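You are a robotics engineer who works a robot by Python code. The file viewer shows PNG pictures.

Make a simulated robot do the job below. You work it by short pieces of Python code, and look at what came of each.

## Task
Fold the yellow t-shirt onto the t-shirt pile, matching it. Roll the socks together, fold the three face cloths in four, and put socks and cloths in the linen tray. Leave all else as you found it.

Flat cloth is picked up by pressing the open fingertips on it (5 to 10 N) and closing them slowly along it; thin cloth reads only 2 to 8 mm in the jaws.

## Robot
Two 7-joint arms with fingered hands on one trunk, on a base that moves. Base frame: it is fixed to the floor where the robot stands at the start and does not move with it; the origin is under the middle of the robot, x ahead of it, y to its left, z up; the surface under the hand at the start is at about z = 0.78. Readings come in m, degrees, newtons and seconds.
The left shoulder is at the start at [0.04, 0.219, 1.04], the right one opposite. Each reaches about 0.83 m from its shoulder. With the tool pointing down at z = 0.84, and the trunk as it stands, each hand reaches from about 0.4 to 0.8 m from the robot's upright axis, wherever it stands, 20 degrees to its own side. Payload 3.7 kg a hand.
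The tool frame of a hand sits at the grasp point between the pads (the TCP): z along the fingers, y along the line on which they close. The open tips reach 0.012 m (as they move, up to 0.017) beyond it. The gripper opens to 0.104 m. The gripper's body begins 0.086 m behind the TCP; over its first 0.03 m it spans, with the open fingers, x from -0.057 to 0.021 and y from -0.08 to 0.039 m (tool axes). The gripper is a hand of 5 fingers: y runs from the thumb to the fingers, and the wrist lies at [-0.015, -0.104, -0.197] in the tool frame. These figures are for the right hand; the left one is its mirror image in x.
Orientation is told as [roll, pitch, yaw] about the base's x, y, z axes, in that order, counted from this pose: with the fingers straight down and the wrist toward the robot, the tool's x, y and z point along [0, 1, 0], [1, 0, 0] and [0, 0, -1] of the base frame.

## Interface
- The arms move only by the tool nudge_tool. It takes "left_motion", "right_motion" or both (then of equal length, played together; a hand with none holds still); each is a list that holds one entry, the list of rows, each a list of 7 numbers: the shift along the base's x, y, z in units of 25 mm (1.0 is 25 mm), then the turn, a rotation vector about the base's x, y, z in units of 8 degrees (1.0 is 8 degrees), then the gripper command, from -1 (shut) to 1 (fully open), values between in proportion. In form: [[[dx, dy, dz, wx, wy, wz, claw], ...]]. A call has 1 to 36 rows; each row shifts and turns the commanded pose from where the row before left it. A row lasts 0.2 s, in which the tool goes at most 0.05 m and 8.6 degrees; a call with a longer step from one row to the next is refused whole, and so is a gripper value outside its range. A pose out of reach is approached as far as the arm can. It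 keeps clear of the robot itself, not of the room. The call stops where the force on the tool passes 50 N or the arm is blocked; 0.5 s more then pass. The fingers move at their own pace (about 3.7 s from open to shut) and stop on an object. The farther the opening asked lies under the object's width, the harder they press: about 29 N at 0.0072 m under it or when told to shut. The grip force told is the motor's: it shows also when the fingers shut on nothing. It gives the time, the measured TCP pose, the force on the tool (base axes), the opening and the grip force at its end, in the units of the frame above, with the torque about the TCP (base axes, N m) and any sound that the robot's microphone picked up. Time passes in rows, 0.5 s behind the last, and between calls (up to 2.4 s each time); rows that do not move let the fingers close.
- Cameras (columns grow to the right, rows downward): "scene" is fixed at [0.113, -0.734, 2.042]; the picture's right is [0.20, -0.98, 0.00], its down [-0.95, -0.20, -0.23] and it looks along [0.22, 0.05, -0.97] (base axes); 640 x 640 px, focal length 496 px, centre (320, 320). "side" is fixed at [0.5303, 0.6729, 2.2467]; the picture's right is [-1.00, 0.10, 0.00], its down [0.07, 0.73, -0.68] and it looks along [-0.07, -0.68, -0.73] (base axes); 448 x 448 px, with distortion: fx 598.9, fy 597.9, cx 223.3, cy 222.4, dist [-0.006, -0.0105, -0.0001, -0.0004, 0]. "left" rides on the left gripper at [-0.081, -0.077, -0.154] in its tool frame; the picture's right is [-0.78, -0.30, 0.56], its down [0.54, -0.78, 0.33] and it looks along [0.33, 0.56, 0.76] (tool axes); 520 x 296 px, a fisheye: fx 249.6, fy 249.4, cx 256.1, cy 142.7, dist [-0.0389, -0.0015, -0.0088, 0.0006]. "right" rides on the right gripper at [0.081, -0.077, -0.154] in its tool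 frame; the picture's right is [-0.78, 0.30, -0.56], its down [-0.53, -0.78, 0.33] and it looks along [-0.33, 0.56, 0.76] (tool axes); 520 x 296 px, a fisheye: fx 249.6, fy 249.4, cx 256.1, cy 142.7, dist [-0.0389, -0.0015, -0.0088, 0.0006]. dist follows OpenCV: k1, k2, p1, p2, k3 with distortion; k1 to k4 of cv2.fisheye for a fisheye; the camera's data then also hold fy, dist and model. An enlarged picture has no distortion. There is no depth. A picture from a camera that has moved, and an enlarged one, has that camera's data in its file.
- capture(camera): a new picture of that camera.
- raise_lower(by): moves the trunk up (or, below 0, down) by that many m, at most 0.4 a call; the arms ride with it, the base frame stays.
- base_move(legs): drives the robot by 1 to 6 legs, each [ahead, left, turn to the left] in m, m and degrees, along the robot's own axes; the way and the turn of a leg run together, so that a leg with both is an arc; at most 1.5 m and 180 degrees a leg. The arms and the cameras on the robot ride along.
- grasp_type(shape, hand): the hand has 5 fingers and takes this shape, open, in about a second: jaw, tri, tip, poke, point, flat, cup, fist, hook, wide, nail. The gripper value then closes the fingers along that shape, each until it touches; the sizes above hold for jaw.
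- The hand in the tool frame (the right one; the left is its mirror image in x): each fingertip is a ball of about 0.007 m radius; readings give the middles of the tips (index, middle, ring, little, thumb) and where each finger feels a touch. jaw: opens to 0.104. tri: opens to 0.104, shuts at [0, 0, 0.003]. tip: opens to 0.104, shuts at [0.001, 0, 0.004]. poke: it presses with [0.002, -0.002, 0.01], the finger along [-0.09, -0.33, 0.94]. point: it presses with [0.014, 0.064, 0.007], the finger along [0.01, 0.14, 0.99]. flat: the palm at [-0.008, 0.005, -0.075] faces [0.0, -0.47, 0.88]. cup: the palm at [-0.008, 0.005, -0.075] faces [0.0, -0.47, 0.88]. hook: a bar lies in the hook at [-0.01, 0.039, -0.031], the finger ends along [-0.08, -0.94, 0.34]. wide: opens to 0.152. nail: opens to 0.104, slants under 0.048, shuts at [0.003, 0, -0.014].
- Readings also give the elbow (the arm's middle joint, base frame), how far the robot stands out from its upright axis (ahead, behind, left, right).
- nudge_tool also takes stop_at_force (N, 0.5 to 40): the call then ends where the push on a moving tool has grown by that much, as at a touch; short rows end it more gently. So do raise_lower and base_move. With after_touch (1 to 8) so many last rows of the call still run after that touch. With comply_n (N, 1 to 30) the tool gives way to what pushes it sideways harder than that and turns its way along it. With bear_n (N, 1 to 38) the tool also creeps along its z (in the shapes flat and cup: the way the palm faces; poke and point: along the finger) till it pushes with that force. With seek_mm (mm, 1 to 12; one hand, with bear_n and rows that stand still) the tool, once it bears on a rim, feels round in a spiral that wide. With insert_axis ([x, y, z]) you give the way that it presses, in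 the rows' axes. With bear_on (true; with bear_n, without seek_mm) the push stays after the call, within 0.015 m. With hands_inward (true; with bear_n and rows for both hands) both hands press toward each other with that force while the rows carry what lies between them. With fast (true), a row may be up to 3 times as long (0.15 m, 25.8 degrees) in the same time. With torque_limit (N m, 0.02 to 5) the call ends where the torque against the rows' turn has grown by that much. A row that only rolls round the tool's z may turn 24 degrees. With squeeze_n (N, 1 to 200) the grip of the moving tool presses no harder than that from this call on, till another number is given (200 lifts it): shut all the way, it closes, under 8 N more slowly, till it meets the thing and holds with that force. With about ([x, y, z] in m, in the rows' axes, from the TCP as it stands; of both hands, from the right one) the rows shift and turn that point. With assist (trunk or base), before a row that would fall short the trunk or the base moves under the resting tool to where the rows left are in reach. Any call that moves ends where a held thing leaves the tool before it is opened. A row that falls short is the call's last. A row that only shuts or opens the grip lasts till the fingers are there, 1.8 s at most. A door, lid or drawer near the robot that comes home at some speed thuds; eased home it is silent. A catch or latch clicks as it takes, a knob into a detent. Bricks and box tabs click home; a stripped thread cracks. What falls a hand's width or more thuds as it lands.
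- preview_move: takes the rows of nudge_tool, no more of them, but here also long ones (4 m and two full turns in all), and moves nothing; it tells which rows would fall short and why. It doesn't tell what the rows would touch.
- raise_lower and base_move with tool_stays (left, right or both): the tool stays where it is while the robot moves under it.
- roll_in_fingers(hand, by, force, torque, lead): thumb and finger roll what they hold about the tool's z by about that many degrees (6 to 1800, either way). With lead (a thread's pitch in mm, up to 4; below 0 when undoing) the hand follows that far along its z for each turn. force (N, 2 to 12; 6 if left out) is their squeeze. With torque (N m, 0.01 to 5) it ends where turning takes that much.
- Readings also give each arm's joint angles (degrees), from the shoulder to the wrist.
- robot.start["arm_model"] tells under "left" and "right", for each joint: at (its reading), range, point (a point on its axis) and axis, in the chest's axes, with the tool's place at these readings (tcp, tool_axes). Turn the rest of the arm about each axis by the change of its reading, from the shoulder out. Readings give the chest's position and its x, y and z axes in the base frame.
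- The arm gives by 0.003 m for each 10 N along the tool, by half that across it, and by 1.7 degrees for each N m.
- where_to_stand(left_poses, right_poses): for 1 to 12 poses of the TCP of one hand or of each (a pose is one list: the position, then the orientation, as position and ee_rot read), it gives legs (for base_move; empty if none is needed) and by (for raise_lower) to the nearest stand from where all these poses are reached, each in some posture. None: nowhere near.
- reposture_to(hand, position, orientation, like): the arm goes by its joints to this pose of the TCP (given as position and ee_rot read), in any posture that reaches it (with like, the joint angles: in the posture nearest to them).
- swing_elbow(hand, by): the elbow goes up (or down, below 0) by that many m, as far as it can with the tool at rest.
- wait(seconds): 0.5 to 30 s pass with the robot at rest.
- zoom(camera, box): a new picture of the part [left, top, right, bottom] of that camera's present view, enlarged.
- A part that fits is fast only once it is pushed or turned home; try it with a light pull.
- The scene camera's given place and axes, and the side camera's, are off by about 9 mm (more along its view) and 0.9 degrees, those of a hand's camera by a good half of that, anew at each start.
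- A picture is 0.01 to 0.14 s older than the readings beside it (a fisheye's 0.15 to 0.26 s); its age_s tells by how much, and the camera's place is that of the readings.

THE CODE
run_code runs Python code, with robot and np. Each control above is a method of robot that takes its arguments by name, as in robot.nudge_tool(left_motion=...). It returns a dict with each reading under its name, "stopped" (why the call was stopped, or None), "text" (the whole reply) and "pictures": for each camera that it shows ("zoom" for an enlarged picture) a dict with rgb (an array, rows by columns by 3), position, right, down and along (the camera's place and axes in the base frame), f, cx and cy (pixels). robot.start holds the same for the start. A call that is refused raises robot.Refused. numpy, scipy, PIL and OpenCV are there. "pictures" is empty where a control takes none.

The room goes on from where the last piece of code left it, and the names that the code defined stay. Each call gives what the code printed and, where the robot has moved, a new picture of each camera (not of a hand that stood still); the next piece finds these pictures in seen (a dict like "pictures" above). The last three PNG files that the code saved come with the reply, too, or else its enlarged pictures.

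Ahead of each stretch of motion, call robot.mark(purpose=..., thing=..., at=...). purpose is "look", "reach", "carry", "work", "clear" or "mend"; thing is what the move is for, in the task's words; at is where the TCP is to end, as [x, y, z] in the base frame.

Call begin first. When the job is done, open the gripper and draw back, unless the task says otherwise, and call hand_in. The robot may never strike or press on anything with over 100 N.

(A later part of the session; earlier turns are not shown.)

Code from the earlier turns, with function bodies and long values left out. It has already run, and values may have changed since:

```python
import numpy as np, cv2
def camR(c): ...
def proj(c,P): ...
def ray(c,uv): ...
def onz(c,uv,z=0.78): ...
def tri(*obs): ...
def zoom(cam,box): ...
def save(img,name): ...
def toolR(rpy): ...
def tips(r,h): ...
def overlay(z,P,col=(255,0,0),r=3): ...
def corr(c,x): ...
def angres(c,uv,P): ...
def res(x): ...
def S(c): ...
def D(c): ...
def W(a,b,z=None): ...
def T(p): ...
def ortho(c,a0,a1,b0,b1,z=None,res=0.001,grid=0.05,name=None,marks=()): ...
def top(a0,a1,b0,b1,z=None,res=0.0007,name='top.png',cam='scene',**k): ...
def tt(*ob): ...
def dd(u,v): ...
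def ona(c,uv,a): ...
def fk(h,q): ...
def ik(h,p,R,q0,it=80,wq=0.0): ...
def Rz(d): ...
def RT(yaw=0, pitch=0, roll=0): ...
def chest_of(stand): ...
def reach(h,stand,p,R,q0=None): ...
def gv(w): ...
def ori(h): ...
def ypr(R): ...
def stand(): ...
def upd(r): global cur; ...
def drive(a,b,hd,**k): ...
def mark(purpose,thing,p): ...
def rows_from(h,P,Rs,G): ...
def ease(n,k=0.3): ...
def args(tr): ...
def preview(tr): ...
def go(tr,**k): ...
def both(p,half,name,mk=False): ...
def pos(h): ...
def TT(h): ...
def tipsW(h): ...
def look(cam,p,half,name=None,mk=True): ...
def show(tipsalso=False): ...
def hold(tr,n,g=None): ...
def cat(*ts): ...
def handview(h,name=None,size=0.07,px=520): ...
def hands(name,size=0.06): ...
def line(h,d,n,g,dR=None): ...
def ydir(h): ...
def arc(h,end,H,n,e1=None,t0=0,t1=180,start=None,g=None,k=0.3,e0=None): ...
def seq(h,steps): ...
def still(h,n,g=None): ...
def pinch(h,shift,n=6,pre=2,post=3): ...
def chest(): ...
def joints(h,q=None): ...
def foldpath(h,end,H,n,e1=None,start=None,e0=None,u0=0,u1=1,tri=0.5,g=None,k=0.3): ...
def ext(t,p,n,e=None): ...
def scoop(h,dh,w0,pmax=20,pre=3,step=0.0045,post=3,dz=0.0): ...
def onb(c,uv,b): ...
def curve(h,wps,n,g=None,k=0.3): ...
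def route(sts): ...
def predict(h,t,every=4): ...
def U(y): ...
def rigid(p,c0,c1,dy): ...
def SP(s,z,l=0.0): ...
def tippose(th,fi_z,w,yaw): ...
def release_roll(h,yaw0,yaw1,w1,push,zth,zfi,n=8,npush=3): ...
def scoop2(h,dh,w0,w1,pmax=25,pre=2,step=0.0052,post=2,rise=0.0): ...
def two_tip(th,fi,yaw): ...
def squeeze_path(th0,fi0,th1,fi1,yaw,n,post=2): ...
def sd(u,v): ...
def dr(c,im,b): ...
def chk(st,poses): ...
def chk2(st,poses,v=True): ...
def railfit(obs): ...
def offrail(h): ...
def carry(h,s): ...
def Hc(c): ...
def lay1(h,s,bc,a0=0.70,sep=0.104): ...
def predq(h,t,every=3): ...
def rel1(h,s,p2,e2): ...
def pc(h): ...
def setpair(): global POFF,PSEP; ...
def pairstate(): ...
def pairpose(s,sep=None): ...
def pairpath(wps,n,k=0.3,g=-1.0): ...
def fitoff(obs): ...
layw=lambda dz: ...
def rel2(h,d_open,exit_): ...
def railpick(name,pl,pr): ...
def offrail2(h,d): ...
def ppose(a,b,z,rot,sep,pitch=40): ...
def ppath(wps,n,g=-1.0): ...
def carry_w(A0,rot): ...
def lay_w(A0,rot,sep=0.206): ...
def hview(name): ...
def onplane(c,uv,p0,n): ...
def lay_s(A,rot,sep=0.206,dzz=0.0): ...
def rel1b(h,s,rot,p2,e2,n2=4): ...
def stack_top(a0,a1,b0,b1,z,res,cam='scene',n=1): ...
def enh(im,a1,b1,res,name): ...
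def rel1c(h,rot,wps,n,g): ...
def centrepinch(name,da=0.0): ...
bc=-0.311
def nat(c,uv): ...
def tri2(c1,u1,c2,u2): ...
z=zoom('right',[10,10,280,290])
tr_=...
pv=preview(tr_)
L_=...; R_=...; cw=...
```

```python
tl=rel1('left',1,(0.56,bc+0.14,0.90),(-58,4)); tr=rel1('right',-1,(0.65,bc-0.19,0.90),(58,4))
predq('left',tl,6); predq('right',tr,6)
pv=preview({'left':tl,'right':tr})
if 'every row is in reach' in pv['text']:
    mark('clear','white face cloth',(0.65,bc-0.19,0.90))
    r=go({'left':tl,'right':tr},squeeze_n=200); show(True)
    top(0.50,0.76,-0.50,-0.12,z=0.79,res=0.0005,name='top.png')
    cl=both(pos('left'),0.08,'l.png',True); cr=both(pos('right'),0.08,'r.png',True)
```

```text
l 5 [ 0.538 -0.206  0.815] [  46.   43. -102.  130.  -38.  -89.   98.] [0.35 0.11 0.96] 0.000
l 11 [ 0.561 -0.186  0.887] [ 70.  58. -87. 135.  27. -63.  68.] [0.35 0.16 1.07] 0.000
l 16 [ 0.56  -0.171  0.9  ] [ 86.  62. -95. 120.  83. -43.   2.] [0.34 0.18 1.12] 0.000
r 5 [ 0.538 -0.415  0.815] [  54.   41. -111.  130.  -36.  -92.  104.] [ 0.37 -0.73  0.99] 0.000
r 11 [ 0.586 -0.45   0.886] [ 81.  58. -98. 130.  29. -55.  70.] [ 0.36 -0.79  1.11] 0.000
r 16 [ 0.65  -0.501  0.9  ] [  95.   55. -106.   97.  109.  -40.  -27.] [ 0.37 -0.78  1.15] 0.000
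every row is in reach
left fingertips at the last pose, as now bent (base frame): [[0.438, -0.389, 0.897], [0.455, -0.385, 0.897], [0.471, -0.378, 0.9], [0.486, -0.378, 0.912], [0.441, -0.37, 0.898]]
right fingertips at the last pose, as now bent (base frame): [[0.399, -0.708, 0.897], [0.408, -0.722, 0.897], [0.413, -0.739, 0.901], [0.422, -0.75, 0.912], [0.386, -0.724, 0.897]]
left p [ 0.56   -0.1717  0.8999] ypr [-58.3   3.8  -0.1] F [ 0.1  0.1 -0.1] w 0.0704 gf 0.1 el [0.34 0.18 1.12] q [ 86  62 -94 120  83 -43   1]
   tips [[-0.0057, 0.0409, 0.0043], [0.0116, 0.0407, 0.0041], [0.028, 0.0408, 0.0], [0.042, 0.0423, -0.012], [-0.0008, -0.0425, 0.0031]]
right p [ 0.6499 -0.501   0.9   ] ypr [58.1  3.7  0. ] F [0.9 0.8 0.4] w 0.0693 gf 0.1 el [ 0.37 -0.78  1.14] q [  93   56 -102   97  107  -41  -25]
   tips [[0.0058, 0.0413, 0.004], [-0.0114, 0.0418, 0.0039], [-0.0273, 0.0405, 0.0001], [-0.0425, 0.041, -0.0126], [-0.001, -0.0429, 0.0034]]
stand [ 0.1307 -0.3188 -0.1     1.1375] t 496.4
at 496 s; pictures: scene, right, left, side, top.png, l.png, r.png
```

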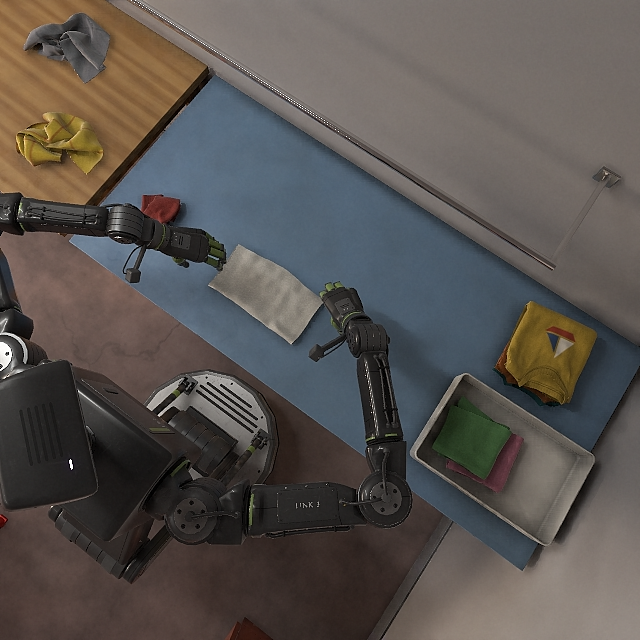

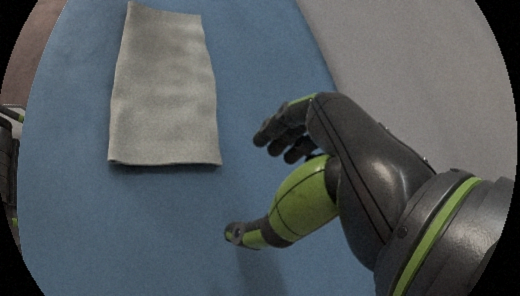

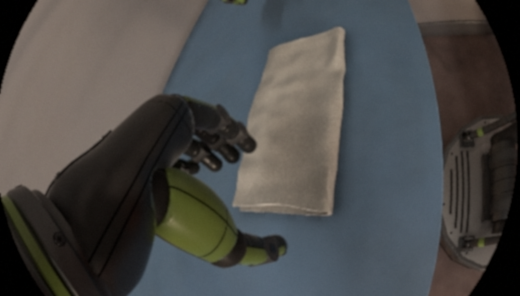

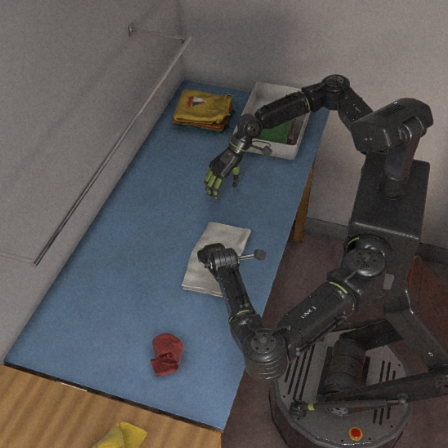

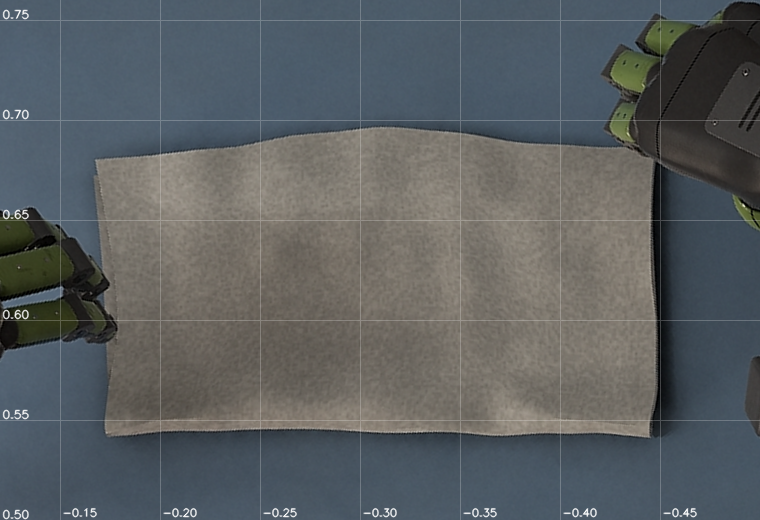

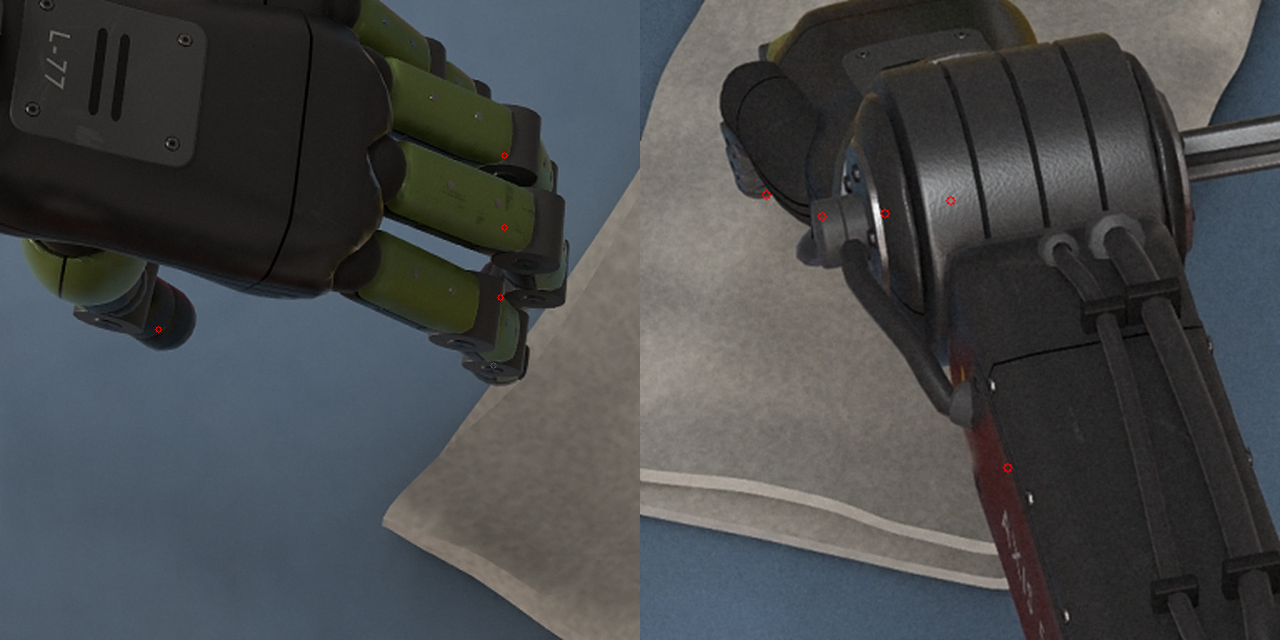

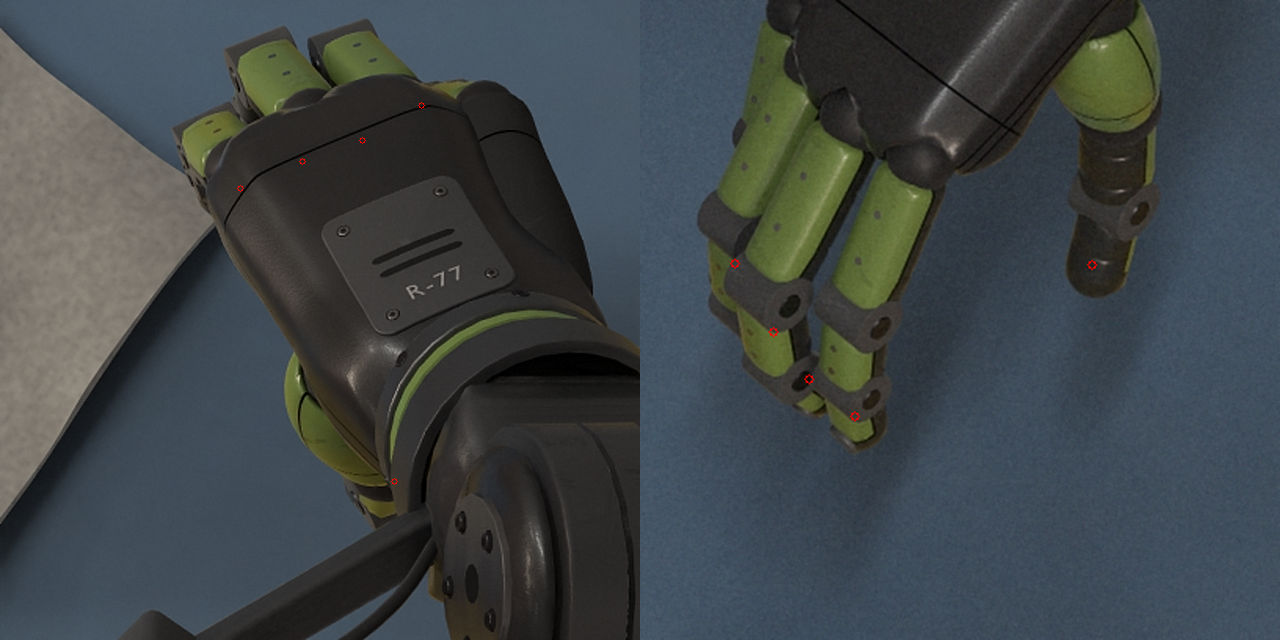

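```python
b2=-0.309
tl=curve('left',[((0.559,-0.255,0.868),(-80,1)),((0.559,b2+0.004,0.825),(-90,0)),((0.559,b2,0.807),(-90,0))],12)
tr=curve('right',[((0.655,-0.385,0.872),(80,1)),((0.653,b2-0.007,0.825),(90,0)),((0.652,b2-0.002,0.807),(90,0))],12)
predq('left',tl,6); predq('right',tr,6)
pv=preview({'left':tl,'right':tr})
if 'every row is in reach' in pv['text']:
    mark('reach','white face cloth',(0.652,b2,0.807))
    r=go({'left':tl,'right':tr}); show(True)
    top(0.50,0.76,-0.50,-0.12,z=0.79,res=0.0005,name='top.png')
    cl=both(np.array([0.605,b2,0.81]),0.11,'l.png',True); L_,R_=hview('hv.png')
```

```text
l 5 [ 0.559 -0.245  0.873] [ 83.  46. -95. 110.  93. -46. -17.] [0.41 0.12 1.11] 0.000
l 11 [ 0.559 -0.309  0.807] [ 77.  31. -97.  97.  95. -45. -31.] [0.45 0.05 1.07] 0.000
r 5 [ 0.655 -0.399  0.877] [ 88.  37. -99.  85. 114. -48. -41.] [ 0.44 -0.71  1.13] 0.000
r 11 [ 0.652 -0.311  0.807] [ 80.  20. -99.  70. 115. -49. -54.] [ 0.47 -0.62  1.08] 0.000
every row is in reach
left fingertips at the last pose, as now bent (base frame): [[0.366, -0.54, 0.803], [0.381, -0.547, 0.803], [0.397, -0.553, 0.807], [0.409, -0.56, 0.819], [0.404, -0.466, 0.804]]
right fingertips at the last pose, as now bent (base frame): [[0.484, -0.504, 0.803], [0.499, -0.511, 0.803], [0.514, -0.517, 0.807], [0.528, -0.523, 0.819], [0.456, -0.583, 0.804]]
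left p [ 0.5585 -0.3086  0.8072] ypr [-89.9   0.1  -0.3] F [-0.2 -0.8  0.3] w 0.0704 gf 0.0 el [0.45 0.05 1.07] q [ 76  32 -96  98  95 -45 -31]
   tips [[-0.0057, 0.0409, 0.0043], [0.0116, 0.0407, 0.0041], [0.028, 0.0408, 0.0], [0.042, 0.0423, -0.012], [-0.0008, -0.0425, 0.0031]]
right p [ 0.6514 -0.3106  0.8073] ypr [89.7  0.3  0.2] F [-0.   0.1  0.5] w 0.0693 gf 0.0 el [ 0.47 -0.63  1.08] q [ 80  20 -99  71 116 -48 -53]
   tips [[0.0058, 0.0413, 0.004], [-0.0114, 0.0418, 0.0039], [-0.0273, 0.0405, 0.0001], [-0.0425, 0.041, -0.0126], [-0.001, -0.0429, 0.0034]]
stand [ 0.1307 -0.3188 -0.1     1.1365] t 499.3
at 499 s; pictures: scene, right, left, side, top.png, l.png, hv.png
```

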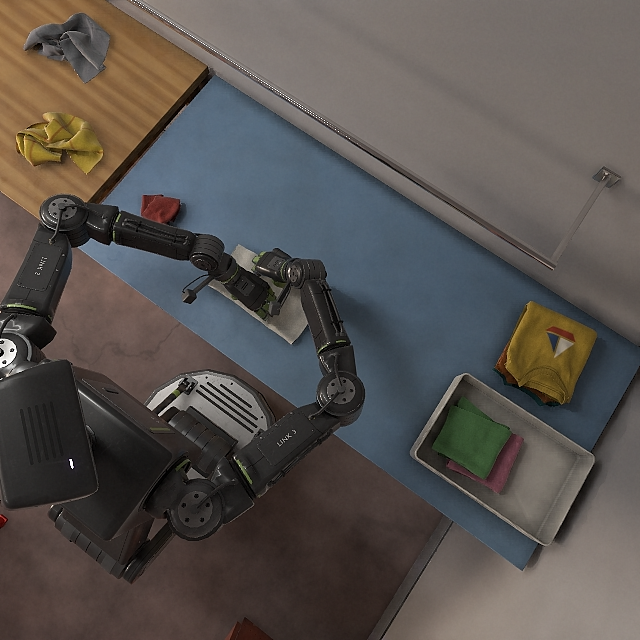

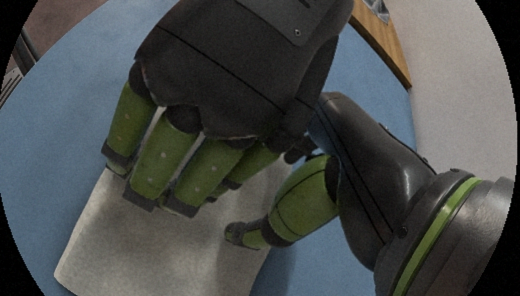

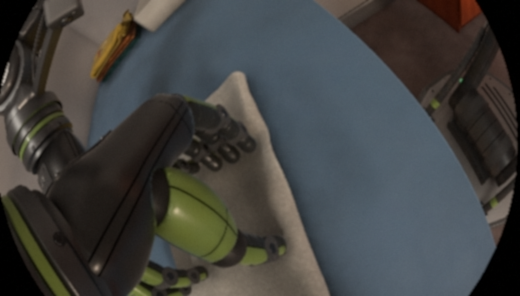

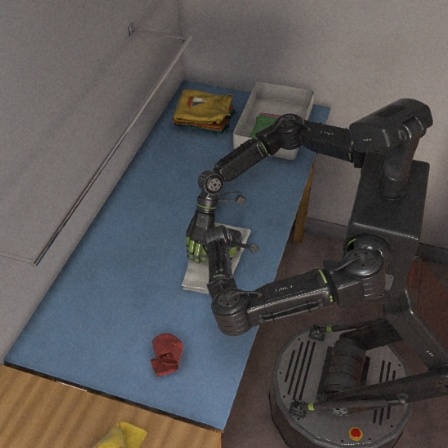

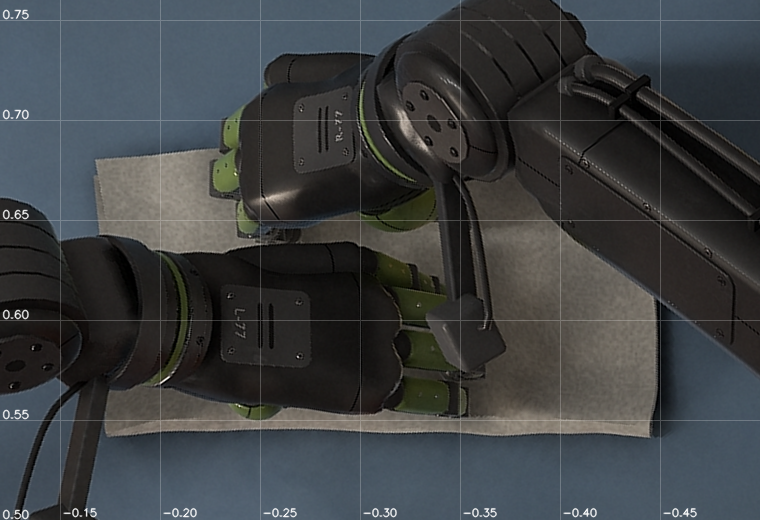

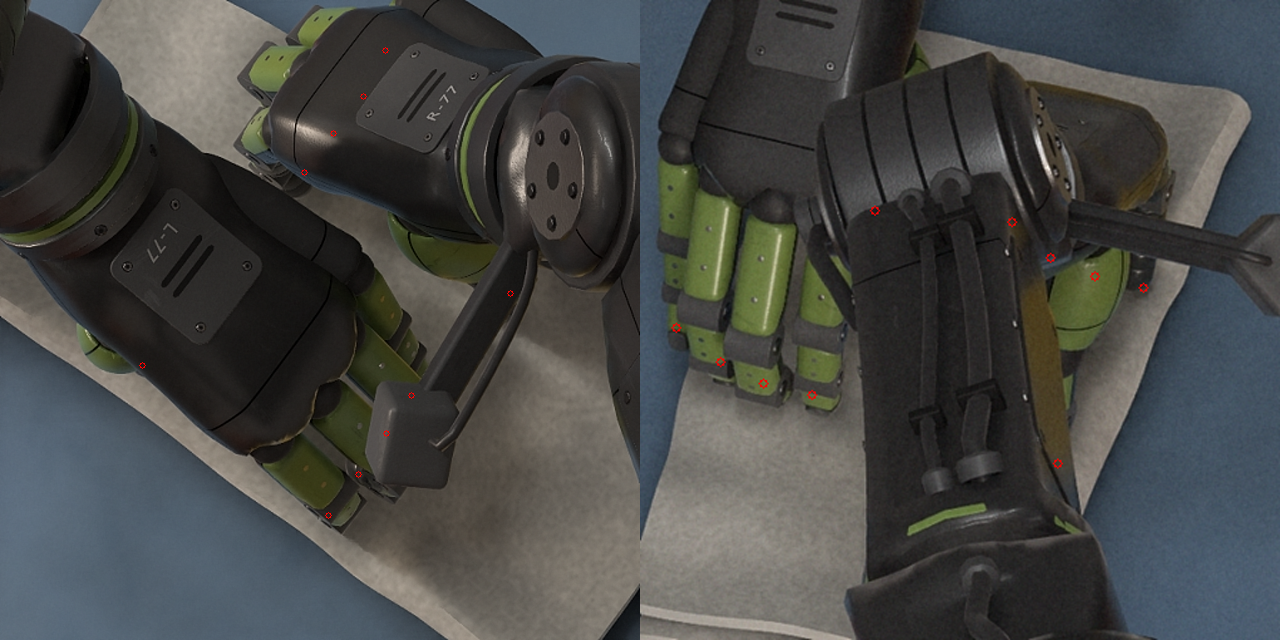

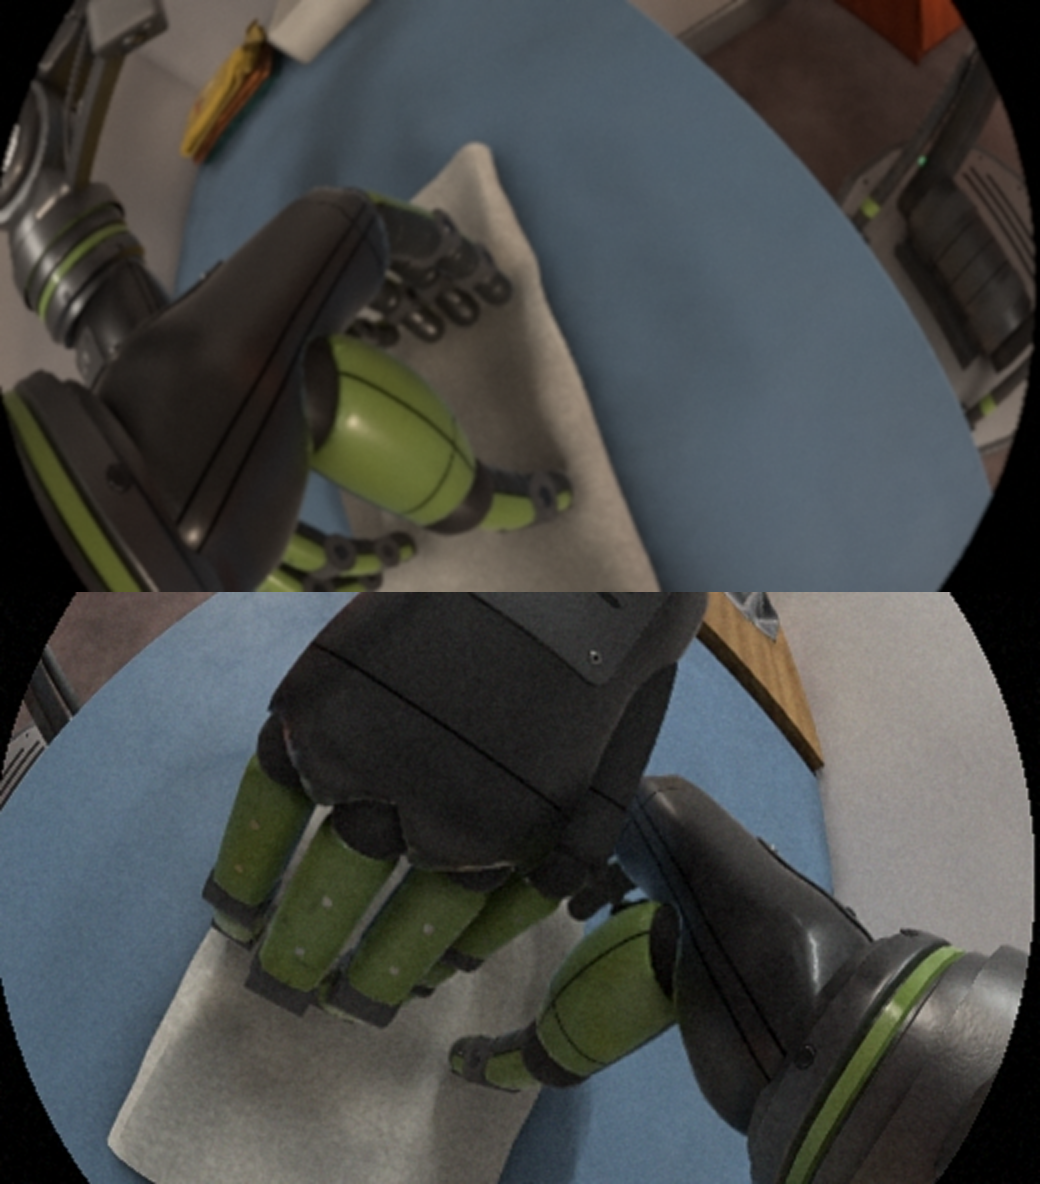

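```python
ok=centrepinch('white face cloth',0.0); print(ok)
top(0.50,0.76,-0.50,-0.12,z=0.79,res=0.0005,name='top.png')
cl=both(np.array([0.605,b2,0.81]),0.16,'l.png',False); L_,R_=hview('hv.png'); print(pc('left'),pc('right'))
```

```text
left p [ 0.5583 -0.3103  0.7949] ypr [-89.9   0.2  -0.1] F [ 0.  -1.1  6.5] w 0.051 gf 1.1 el [0.44 0.05 1.06] q [ 75  31 -96  96  94 -44 -32]
right p [ 0.652  -0.3106  0.7968] ypr [89.6  0.6  0.1] F [-0.5 -1.2  6.9] w 0.0658 gf 0.1 el [ 0.47 -0.62  1.07] q [ 79  20 -99  70 115 -48 -54]
stand [ 0.1307 -0.3188 -0.1     1.1363] t 501.4
left p [ 0.5586 -0.3099  0.7954] ypr [-90.2   0.4  -0.1] F [-0.2 -1.2  5.9] w 0.0112 gf 29.0 el [0.44 0.05 1.06] q [ 75  31 -96  96  95 -44 -33]
   tips [[-0.0012, 0.0165, 0.0042], [0.011, 0.0131, 0.0025], [0.0272, 0.0094, 0.0015], [0.0418, 0.0089, -0.0124], [0.0003, -0.0049, -0.0005]]
right p [ 0.6518 -0.3095  0.7976] ypr [89.7  0.4  0.1] F [-2.6  0.3  7.4] w 0.0 gf 29.0 el [ 0.47 -0.62  1.08] q [ 79  20 -99  69 115 -48 -54]
   tips [[0.0071, 0.0013, 0.0038], [-0.01, 0.0, 0.0043], [-0.0271, -0.0002, 0.0009], [-0.0436, 0.0377, -0.0124], [0.0023, -0.0172, 0.003]]
stand [ 0.1307 -0.3188 -0.1     1.1363] t 508.2
True
[ 0.5612 -0.3149  0.794 ] [ 0.6513 -0.3177  0.794 ]
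at 508 s; pictures: scene, right, left, side, top.png, l.png, hv.png
```

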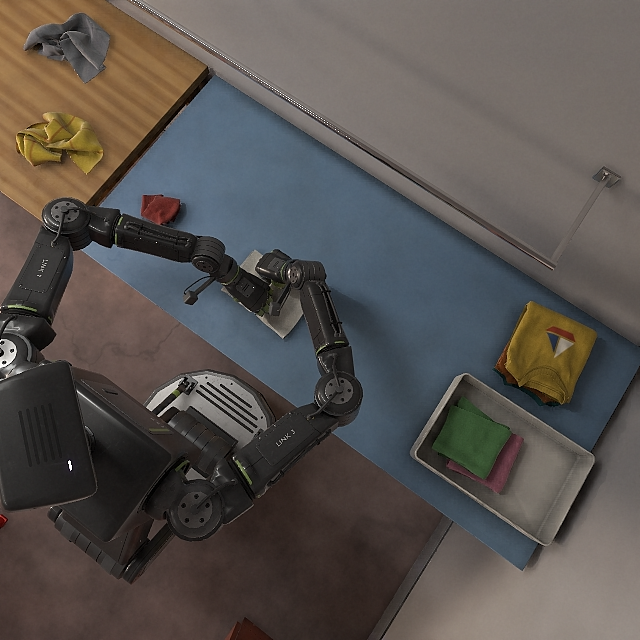

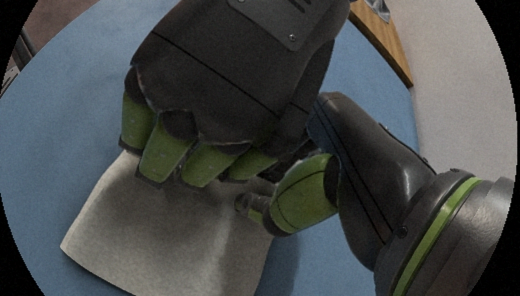

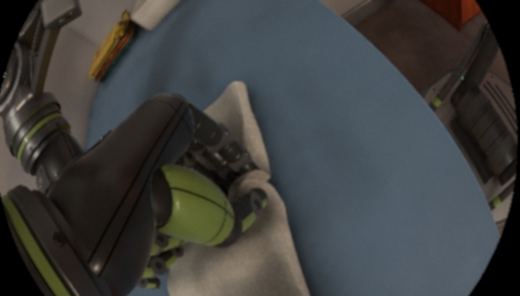

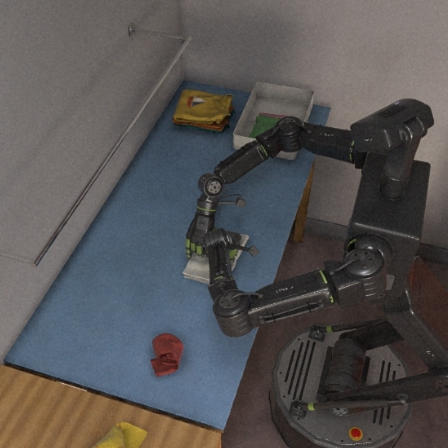

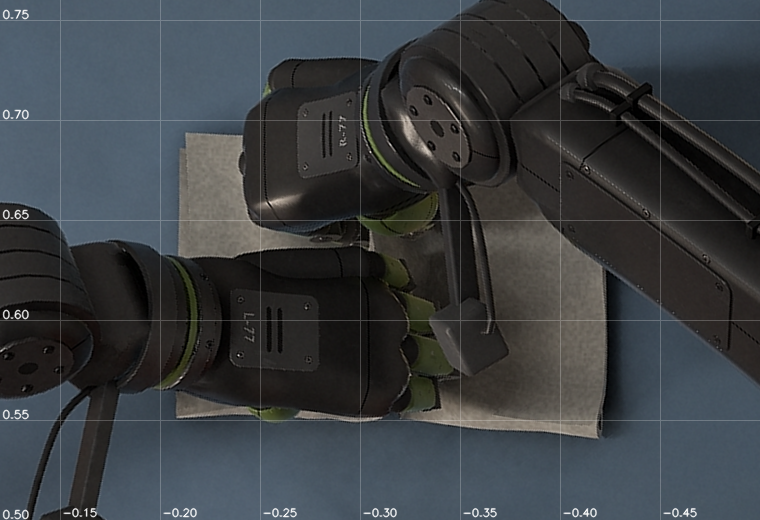

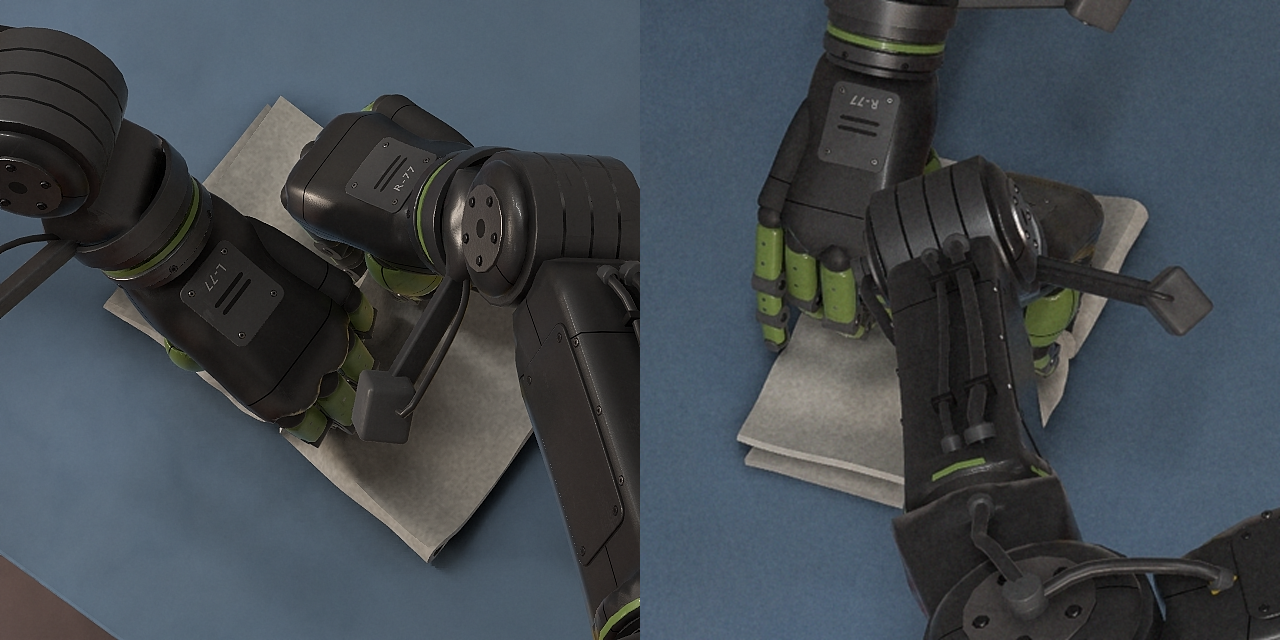

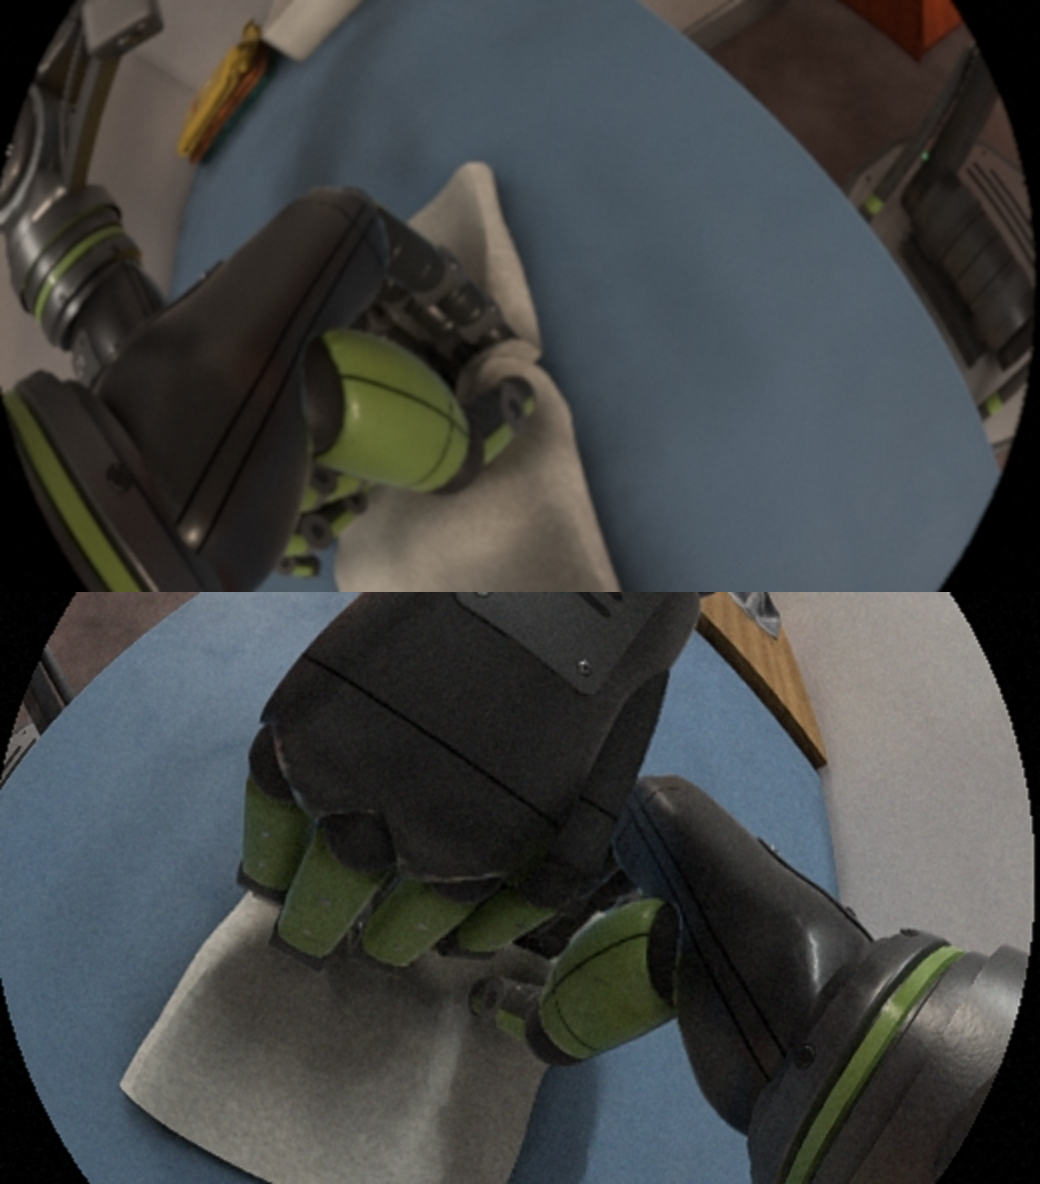

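```python
setpair(); s0=pairstate(); print(s0)
tr_=pairpath([(s0[0],s0[1],0.83,0,0),(0.600,s0[1],0.90,0,1),(0.58,-0.314,0.965,0,8),(0.555,-0.312,1.005,0,15)],16)
predq('left',tr_['left'],4); predq('right',tr_['right'],4)
pv=preview(tr_)
if 'every row is in reach' in pv['text']:
    mark('work','white face cloth',tr_['right'][0][-1])
    r=go(tr_); show(True); print(pairstate())
    cl=both(np.array([0.555,-0.312,0.94]),0.16,'l.png',False); L_,R_=hview('hv.png')
```

```text
{'left': array([0.0026, 0.0049, 0.0014]), 'right': array([ 0.0004, -0.0083,  0.0035])} 0.09017717881785921
[ 0.6063 -0.3163  0.794   0.     -1.8004]
l 3 [ 0.558 -0.311  0.839] [ 79.  32. -95.  99.  96. -48. -29.] [0.45 0.06 1.08] 0.000
l 7 [ 0.551 -0.312  0.909] [ 87.  33. -91. 104.  99. -53. -22.] [0.45 0.06 1.12] 0.000
l 11 [ 0.529 -0.316  0.973] [ 95.  35. -90. 112.  97. -55.  -4.] [0.45 0.07 1.16] 0.000
l 15 [ 0.508 -0.32   1.006] [101.  35. -89. 118.  95. -56.  10.] [0.44 0.07 1.19] 0.000
r 3 [ 0.652 -0.308  0.841] [ 83.  21. -98.  72. 116. -51. -51.] [ 0.48 -0.63  1.1 ] 0.000
r 7 [ 0.644 -0.307  0.911] [ 90.  23. -96.  77. 118. -56. -47.] [ 0.47 -0.64  1.14] 0.000
r 11 [ 0.621 -0.298  0.975] [ 96.  22. -93.  79. 122. -64. -49.] [ 0.47 -0.63  1.17] 0.000
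r 15 [ 0.597 -0.292  1.009] [ 99.  22. -90.  81. 125. -69. -50.] [ 0.47 -0.63  1.18] 0.000
every row is in reach
left fingertips at the last pose, as now bent (base frame): [[0.333, -0.509, 0.999], [0.346, -0.507, 1.0], [0.363, -0.506, 1.002], [0.377, -0.508, 1.015], [0.337, -0.488, 1.003]]
right fingertips at the last pose, as now bent (base frame): [[0.422, -0.504, 1.001], [0.439, -0.508, 1.001], [0.456, -0.51, 1.004], [0.477, -0.475, 1.017], [0.424, -0.524, 1.003]]
left p [ 0.5077 -0.3177  1.003 ] ypr [-75.   -0.2   0. ] F [ 1.1 -0.4 -0.5] w 0.0099 gf 28.7 el [0.44 0.07 1.19] q [100  36 -89 119  95 -56  10]
   tips [[-0.0012, 0.0165, 0.0042], [0.0114, 0.0136, 0.0038], [0.0279, 0.0081, 0.0006], [0.0424, 0.0079, -0.0111], [0.0011, -0.0063, 0.0002]]
right p [ 0.5972 -0.2938  1.0048] ypr [105.   -0.1  -0.2] F [-1.8  0.4  0. ] w 0.0 gf 29.3 el [ 0.47 -0.63  1.18] q [ 99  22 -91  82 124 -68 -50]
   tips [[0.0062, 0.0028, 0.0045], [-0.01, 0.0, 0.0043], [-0.0271, -0.0002, 0.0009], [-0.0436, 0.0377, -0.0124], [0.0034, -0.0158, 0.0014]]
stand [ 0.1307 -0.3188 -0.1     1.1371] t 511.8
[ 0.5551 -0.311   1.0014 -0.05   13.1221]
at 512 s; pictures: scene, right, left, side, l.png, hv.png
```

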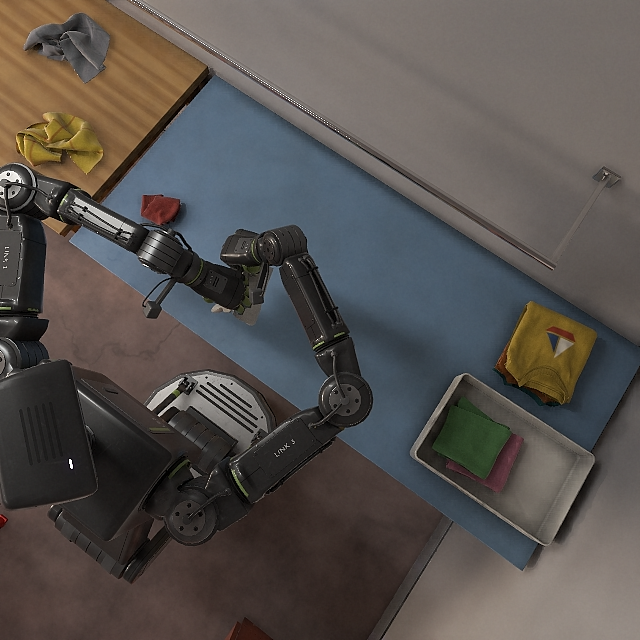

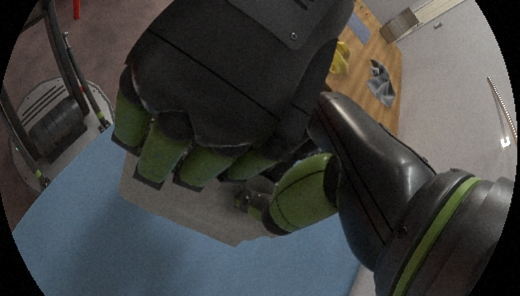

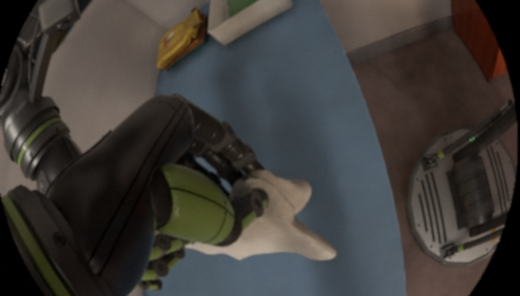

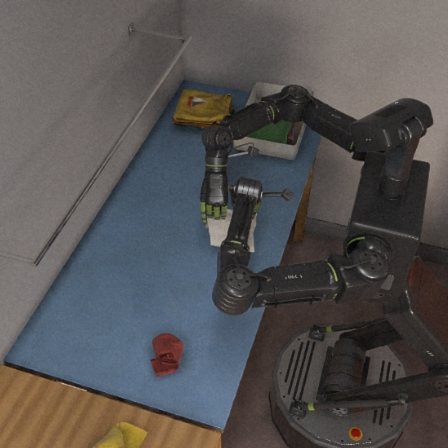

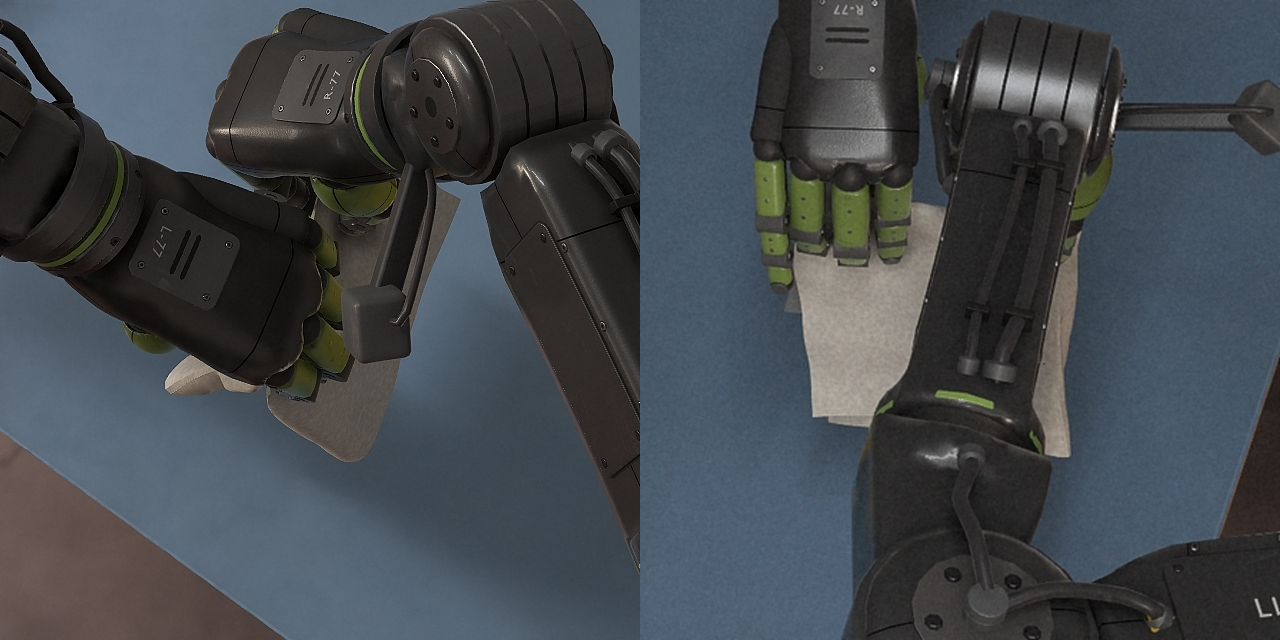

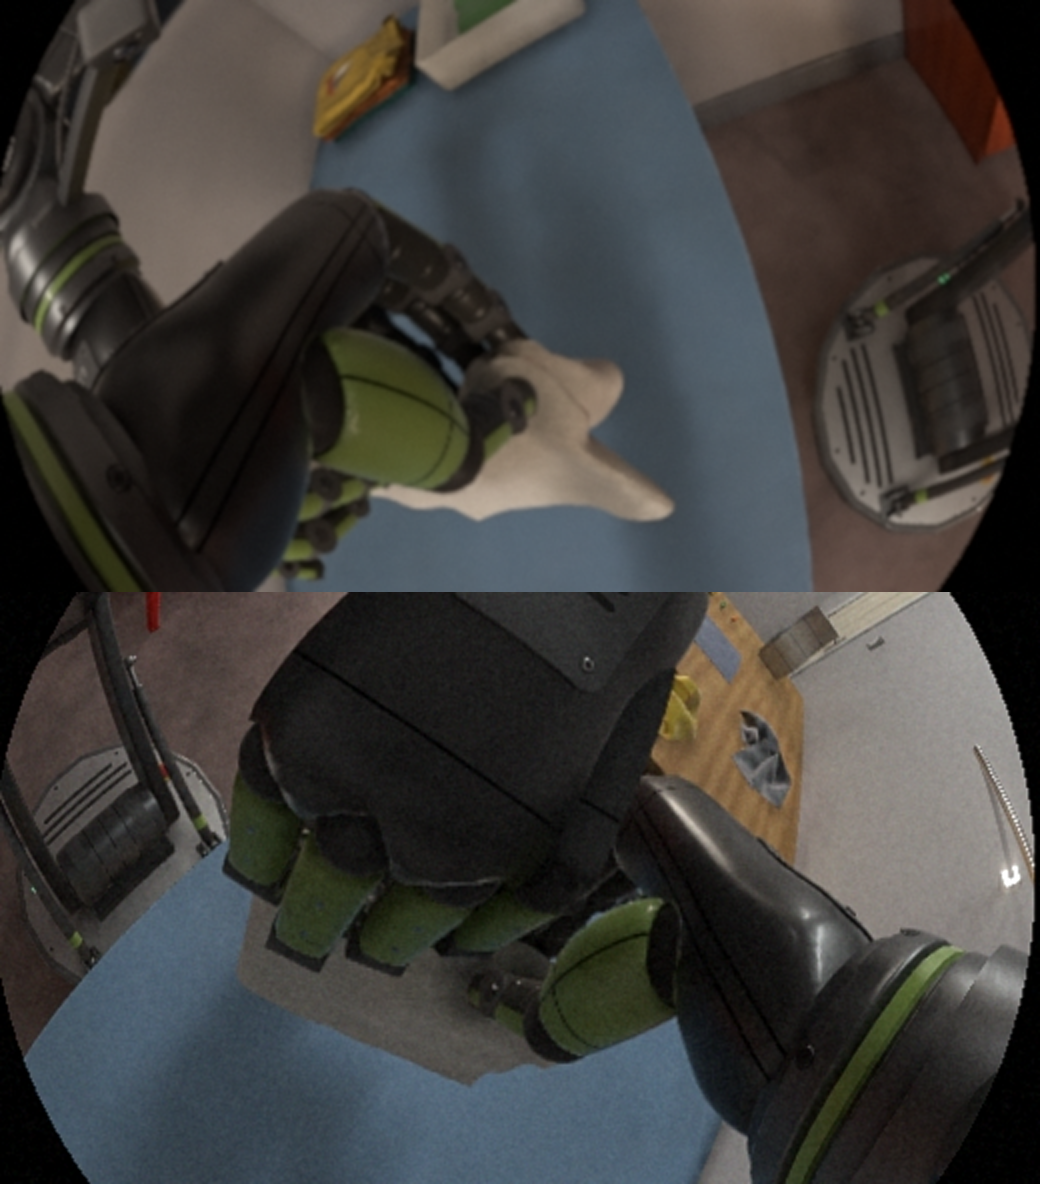

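```python
legs=route([(0.19,-0.655,-14)]); print(legs)
mark('carry','white face cloth',(0.645,-0.745,1.005))
r=upd(robot.base_move(legs=legs)); show(True); print(pairstate())
cl=both(np.array([0.60,-0.76,0.98]),0.11,'l.png',True); cw=both(np.array([0.60,-0.86,0.88]),0.2,'w.png',False); L_,R_=hview('hv.png')
```

```text
[[0.09806304580967216, -0.3279433094451333, -13.899999999999999]]
left p [ 0.5549 -0.745   1.0034] ypr [-88.7  -0.2   0.3] F [ 4.8 -1.6  0.1] w 0.0048 gf 28.8 el [ 0.58 -0.35  1.19] q [101  36 -89 119  94 -56  10]
   tips [[-0.014, 0.012, 0.0037], [0.0091, 0.0105, 0.0041], [0.0277, 0.0063, 0.0012], [0.0419, 0.0057, -0.0118], [-0.007, -0.0069, 0.0008]]
right p [ 0.6441 -0.7415  1.0045] ypr [91.2 -0.2  0.2] F [-5.4  1.4 -0.2] w 0.0 gf 28.8 el [ 0.44 -1.04  1.18] q [ 99  22 -91  82 125 -68 -49]
   tips [[0.0062, 0.0028, 0.0045], [-0.01, 0.0, 0.0043], [-0.0271, -0.0002, 0.0009], [-0.0436, 0.0377, -0.0124], [0.0032, -0.0155, 0.002]]
stand [  0.1899  -0.6463 -14.2      1.1368] t 515.1
[ 0.5969 -0.7479  1.0012 -0.     -0.7789]
at 516 s; pictures: scene, right, left, side, l.png, w.png, hv.png
```

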